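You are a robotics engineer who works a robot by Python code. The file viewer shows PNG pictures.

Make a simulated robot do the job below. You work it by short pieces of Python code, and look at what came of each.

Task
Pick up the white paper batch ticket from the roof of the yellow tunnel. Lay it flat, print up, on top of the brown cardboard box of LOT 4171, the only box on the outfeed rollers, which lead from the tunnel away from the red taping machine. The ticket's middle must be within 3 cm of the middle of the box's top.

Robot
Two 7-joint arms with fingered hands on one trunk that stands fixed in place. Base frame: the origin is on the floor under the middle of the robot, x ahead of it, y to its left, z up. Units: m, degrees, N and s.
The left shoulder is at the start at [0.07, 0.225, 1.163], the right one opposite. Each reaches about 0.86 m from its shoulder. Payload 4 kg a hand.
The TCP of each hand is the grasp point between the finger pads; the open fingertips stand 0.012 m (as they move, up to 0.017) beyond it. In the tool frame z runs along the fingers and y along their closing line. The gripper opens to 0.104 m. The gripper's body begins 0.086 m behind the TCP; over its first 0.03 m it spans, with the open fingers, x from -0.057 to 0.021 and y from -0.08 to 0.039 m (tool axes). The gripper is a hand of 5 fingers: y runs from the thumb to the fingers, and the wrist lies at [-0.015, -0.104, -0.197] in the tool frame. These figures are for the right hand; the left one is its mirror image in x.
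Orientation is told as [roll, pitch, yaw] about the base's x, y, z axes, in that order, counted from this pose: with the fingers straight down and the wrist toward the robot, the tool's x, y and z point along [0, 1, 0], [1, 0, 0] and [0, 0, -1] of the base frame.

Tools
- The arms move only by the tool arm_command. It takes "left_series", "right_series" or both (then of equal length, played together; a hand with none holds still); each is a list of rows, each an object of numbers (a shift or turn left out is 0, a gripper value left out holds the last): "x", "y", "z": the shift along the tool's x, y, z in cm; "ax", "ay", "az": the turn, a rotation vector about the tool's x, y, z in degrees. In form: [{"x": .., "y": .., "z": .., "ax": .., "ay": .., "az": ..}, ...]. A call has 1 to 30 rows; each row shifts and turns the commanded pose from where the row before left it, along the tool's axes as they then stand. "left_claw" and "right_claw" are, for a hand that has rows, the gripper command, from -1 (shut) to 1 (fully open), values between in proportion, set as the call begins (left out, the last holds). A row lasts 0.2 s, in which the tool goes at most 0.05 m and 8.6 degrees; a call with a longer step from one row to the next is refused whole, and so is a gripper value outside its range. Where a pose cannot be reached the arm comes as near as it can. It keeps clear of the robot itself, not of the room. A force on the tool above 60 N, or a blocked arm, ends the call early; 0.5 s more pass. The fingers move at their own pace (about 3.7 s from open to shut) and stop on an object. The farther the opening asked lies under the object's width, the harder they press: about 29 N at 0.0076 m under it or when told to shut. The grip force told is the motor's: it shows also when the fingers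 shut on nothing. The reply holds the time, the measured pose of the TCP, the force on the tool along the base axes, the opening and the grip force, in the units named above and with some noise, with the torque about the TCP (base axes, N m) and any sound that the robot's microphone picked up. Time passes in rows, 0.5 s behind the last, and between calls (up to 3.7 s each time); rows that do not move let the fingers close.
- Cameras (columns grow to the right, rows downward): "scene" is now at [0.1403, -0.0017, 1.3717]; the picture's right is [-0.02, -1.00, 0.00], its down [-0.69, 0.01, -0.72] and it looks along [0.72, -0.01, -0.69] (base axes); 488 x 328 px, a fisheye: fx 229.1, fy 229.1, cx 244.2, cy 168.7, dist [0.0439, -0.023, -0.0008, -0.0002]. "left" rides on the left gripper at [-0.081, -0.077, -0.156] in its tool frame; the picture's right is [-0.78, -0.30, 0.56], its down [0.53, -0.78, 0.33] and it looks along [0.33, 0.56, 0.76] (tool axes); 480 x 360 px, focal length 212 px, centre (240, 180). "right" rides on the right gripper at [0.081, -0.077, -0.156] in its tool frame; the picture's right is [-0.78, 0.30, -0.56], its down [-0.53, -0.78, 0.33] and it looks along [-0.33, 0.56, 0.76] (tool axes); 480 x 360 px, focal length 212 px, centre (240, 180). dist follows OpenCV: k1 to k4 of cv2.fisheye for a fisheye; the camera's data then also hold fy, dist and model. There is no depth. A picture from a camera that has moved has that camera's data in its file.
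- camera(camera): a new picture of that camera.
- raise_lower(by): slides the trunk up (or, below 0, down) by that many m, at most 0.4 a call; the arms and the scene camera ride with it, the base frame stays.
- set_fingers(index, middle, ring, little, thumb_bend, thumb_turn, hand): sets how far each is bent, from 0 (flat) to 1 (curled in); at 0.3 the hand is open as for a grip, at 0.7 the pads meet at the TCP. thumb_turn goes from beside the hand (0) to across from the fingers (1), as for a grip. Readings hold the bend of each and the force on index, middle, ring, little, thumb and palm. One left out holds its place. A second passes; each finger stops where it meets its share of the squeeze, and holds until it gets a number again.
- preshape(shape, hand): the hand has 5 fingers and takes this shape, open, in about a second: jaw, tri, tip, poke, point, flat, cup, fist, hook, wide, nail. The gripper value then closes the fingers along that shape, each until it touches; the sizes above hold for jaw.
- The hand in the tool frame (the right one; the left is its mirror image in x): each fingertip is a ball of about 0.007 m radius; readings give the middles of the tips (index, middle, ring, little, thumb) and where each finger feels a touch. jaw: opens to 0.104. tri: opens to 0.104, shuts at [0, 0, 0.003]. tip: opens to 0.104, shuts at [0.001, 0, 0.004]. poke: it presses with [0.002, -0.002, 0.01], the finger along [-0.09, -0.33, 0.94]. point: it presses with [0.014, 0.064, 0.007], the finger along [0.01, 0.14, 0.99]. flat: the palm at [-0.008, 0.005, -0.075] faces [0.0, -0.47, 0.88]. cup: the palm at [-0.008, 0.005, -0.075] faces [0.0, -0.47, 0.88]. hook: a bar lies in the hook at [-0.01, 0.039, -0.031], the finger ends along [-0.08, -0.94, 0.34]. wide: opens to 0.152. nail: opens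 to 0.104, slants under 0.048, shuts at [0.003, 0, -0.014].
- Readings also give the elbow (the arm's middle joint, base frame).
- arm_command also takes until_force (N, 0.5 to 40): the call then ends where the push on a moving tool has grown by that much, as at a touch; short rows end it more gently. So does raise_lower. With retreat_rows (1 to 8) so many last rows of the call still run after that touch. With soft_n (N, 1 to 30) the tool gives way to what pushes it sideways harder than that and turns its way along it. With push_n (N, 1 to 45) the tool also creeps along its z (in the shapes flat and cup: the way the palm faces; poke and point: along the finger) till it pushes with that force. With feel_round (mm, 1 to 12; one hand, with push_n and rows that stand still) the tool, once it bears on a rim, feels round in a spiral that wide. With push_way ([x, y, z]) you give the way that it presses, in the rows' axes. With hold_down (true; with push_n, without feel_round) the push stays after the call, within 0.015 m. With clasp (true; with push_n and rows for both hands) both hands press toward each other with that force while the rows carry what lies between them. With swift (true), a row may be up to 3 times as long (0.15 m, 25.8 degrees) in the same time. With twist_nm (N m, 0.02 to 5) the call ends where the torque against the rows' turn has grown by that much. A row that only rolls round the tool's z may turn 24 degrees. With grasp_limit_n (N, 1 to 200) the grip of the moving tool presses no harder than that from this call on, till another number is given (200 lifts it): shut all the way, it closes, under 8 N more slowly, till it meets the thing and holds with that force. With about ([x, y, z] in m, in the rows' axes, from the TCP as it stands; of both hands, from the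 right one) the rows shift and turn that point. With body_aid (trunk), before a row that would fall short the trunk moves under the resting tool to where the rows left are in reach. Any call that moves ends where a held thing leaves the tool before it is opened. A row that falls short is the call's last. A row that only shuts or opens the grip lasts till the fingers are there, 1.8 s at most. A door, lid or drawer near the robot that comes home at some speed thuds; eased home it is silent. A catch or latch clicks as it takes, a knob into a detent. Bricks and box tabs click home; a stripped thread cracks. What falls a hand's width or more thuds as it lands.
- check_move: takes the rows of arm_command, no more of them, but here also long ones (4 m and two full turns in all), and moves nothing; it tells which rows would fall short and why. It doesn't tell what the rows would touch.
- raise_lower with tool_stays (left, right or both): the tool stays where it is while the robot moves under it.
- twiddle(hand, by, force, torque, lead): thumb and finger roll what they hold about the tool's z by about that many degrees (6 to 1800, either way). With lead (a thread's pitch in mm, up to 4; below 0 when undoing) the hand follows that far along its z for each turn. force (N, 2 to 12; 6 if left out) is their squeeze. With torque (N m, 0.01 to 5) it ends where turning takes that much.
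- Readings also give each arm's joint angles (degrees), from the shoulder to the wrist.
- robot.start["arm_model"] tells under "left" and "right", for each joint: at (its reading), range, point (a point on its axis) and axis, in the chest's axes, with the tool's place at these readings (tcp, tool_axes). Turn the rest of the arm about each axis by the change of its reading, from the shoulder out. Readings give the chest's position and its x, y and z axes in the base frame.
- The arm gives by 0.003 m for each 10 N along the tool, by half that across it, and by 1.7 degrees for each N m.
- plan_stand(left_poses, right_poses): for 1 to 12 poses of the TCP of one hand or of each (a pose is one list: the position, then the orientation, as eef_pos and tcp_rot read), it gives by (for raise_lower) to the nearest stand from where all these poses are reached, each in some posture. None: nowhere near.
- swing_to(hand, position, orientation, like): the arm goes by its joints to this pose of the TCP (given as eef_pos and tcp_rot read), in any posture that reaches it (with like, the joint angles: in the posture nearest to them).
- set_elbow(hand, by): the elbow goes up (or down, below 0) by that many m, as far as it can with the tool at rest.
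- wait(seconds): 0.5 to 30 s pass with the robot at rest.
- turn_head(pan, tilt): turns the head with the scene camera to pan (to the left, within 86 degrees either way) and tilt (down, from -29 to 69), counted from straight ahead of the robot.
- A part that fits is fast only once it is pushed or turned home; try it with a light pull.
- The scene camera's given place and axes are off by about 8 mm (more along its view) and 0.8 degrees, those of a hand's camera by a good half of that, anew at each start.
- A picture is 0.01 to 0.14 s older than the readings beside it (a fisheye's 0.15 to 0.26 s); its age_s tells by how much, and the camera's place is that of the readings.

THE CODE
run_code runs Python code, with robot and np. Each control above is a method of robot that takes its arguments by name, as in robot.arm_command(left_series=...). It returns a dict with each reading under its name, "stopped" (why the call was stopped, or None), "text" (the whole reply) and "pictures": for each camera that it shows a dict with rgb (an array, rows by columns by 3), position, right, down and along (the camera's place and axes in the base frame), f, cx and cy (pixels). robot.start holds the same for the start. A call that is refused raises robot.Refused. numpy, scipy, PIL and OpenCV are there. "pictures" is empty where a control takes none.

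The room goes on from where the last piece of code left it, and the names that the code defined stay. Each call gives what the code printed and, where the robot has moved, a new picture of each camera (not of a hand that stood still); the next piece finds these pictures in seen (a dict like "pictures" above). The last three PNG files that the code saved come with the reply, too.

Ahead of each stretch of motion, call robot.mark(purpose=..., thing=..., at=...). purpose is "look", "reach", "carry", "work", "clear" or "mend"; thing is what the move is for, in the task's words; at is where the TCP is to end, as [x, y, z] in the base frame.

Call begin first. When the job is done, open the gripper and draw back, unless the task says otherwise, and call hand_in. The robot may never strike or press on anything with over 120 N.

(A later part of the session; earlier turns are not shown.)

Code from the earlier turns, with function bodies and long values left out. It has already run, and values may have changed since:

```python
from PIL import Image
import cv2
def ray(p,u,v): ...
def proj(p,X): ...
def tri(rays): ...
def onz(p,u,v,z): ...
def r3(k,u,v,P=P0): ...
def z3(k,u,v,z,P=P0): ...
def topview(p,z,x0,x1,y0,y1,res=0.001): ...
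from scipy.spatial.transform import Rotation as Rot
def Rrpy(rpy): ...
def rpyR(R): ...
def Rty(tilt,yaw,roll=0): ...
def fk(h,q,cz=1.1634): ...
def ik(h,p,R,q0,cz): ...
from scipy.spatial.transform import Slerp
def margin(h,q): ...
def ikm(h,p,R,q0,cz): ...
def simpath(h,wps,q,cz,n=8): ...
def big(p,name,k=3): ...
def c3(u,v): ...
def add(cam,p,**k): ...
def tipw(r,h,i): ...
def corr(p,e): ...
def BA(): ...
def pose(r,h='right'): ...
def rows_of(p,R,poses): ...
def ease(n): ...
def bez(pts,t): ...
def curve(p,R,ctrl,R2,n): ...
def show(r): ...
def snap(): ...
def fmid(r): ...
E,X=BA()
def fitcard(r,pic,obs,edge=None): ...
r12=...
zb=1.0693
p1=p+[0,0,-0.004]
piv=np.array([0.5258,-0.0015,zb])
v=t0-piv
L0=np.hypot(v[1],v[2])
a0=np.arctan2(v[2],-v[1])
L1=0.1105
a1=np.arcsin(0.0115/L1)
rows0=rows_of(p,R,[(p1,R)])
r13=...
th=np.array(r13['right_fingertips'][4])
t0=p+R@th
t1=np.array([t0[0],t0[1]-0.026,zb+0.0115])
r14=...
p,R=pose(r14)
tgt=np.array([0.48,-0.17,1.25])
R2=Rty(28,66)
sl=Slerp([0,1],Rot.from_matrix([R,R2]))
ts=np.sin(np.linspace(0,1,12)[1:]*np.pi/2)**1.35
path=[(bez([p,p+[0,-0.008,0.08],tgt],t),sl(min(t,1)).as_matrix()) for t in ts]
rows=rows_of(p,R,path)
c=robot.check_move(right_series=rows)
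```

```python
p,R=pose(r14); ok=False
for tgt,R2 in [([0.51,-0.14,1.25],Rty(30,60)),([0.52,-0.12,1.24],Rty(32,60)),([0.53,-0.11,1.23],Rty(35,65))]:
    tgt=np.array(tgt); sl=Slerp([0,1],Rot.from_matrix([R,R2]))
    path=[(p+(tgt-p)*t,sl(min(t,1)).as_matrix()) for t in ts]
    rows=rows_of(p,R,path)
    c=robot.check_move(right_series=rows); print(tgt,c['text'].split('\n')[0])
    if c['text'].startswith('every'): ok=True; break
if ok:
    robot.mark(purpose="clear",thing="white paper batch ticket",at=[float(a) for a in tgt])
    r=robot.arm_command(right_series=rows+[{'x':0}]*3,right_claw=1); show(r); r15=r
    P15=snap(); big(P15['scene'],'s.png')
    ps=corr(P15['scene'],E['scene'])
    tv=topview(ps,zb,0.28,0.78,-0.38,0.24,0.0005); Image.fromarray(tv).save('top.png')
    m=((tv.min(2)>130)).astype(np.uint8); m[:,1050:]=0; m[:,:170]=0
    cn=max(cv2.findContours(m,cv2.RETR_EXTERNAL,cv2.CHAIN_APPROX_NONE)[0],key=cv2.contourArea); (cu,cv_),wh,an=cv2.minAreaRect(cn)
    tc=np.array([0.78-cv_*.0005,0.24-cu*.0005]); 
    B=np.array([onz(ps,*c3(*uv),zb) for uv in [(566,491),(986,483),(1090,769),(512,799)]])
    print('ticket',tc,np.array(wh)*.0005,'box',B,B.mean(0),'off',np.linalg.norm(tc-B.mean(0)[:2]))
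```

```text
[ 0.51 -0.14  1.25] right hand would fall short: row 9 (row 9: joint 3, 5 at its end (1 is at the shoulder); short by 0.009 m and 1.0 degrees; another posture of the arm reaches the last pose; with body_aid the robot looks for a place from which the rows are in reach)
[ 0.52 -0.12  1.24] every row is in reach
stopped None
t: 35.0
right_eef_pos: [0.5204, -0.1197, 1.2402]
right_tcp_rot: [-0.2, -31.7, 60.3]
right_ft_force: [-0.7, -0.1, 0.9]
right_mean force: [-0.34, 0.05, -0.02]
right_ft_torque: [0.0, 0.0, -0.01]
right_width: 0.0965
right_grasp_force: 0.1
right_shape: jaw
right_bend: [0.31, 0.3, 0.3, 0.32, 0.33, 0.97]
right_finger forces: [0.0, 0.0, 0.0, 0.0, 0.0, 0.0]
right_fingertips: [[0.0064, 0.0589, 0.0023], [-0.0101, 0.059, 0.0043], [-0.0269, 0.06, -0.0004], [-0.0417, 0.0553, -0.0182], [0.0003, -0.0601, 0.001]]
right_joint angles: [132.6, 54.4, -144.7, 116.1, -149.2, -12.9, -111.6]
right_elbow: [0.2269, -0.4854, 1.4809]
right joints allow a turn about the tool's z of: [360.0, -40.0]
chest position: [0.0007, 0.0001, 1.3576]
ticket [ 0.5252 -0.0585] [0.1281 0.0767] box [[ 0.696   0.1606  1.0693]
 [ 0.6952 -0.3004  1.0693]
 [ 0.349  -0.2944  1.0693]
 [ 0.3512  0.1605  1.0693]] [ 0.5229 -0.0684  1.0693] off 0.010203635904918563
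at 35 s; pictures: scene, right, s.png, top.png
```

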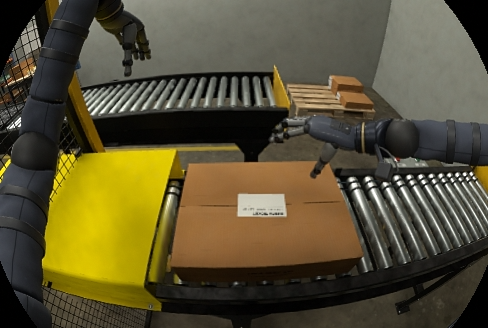

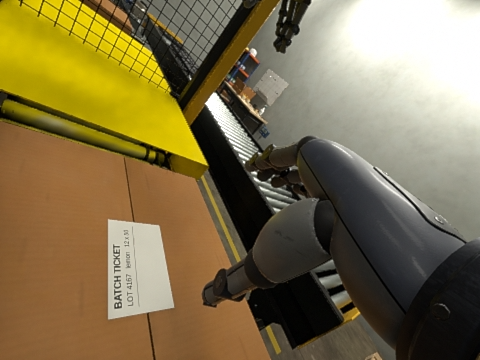

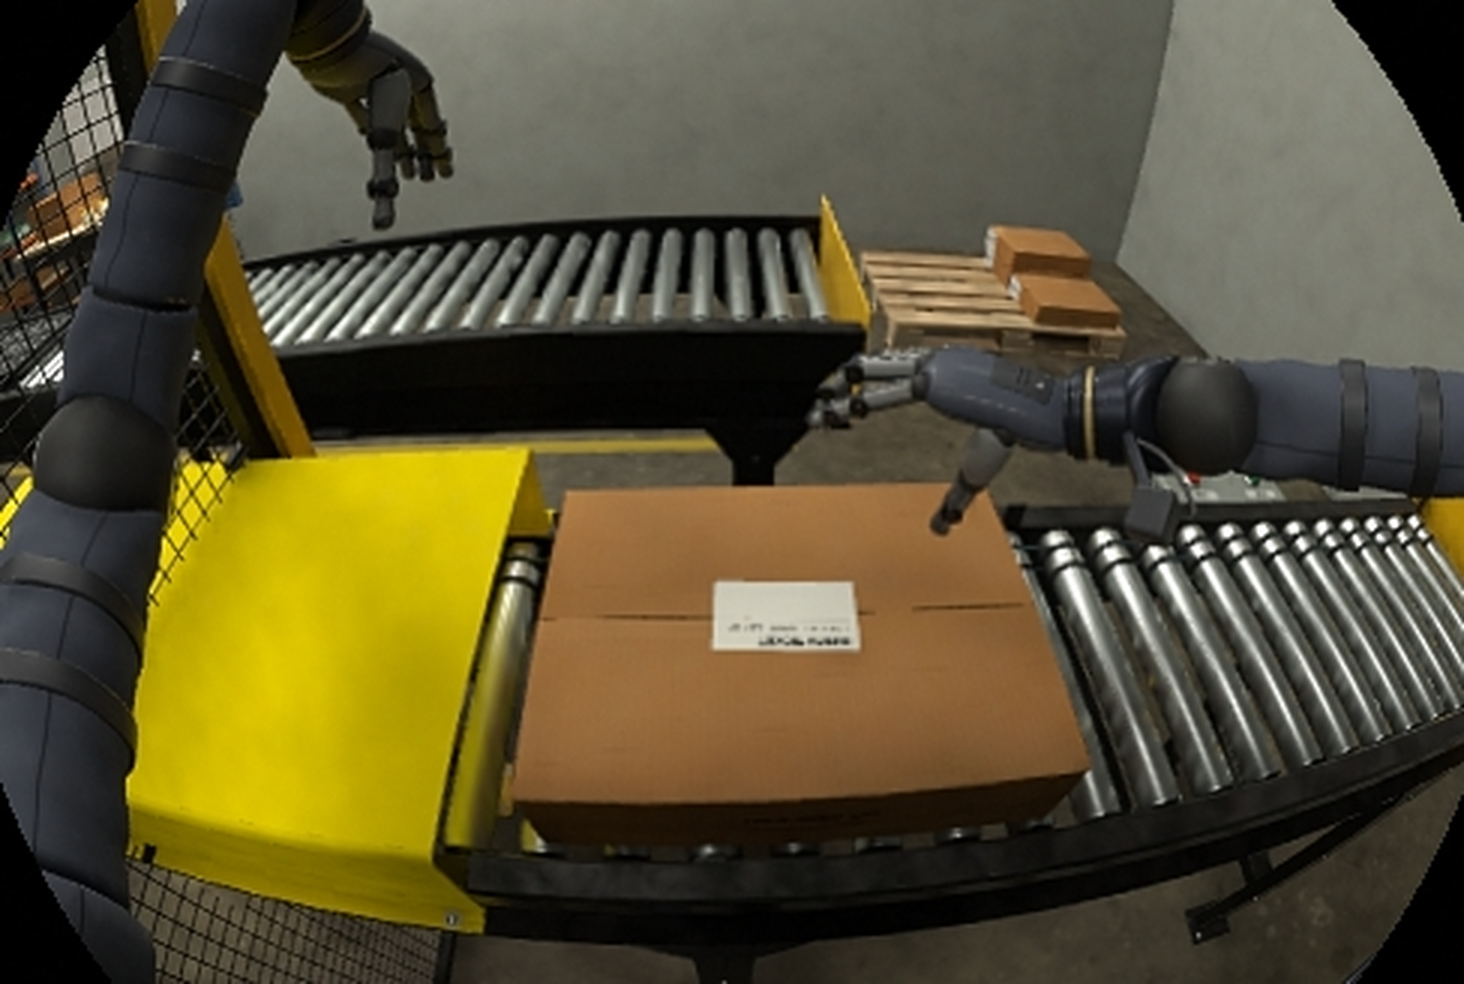

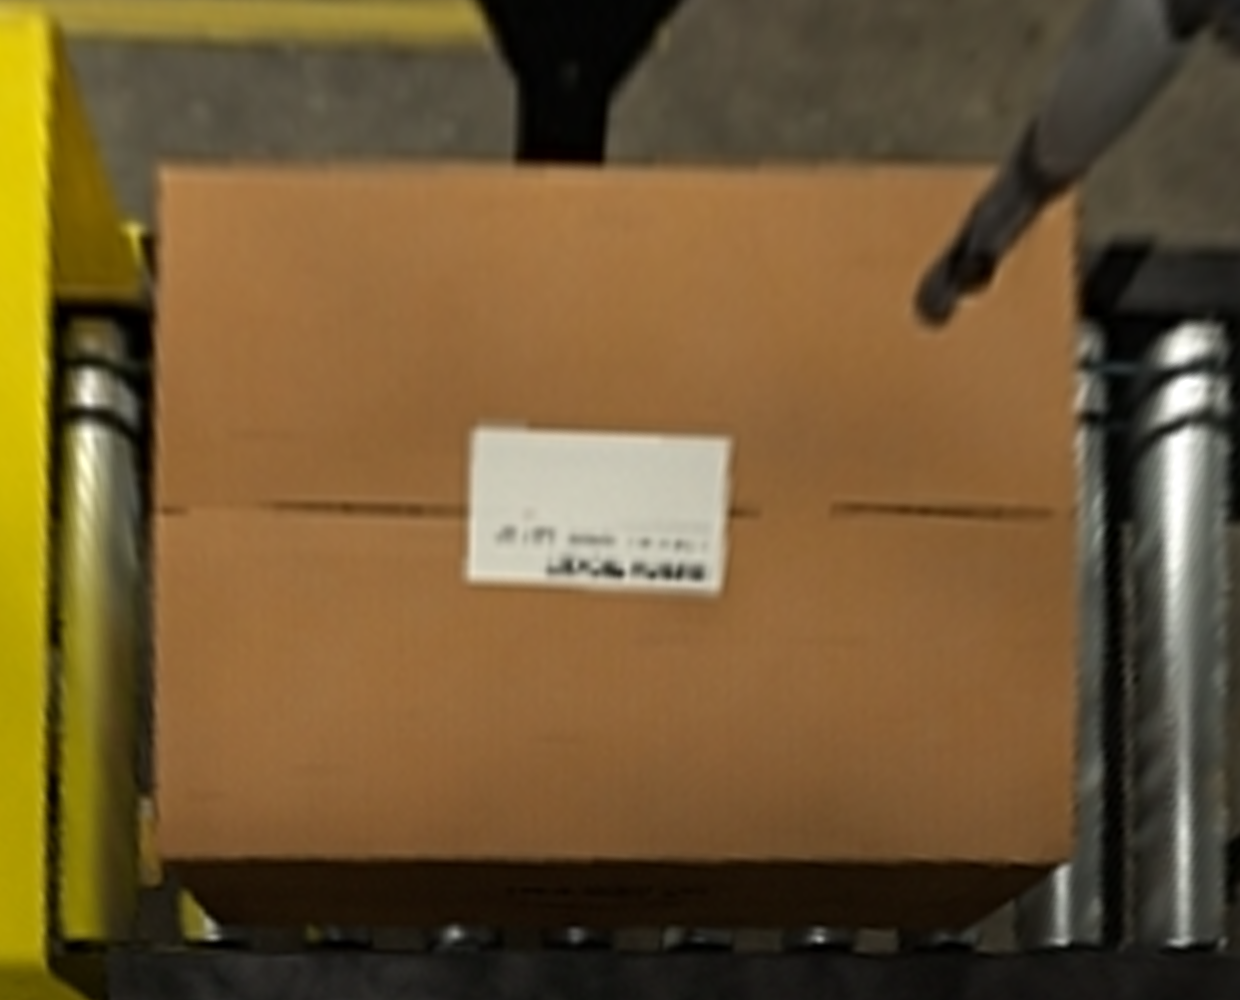

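```python
r=robot.wait(seconds=1.5); print(r['right_width'],r['right_eef_pos'])
ps=corr(robot.camera(camera='scene')['pictures']['scene'],E['scene'])
tv=topview(ps,zb,0.28,0.78,-0.38,0.24,0.0005)
m=((tv.min(2)>130)).astype(np.uint8); m[:,1050:]=0; m[:,:170]=0
cn=max(cv2.findContours(m,cv2.RETR_EXTERNAL,cv2.CHAIN_APPROX_NONE)[0],key=cv2.contourArea); (cu,cv_),wh,an=cv2.minAreaRect(cn)
tc=np.array([0.78-cv_*.0005,0.24-cu*.0005]); print(tc,np.linalg.norm(tc-B.mean(0)[:2]))
```

```text
0.0965 [0.5205, -0.1197, 1.2402]
[ 0.5252 -0.0582] 0.010437265305787695
at 39 s; pictures: scene
```

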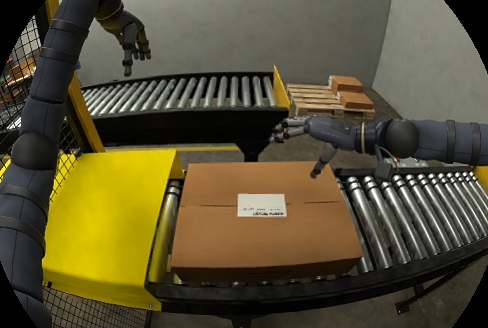

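Request:
hand_in()

```text
Handed in.
```

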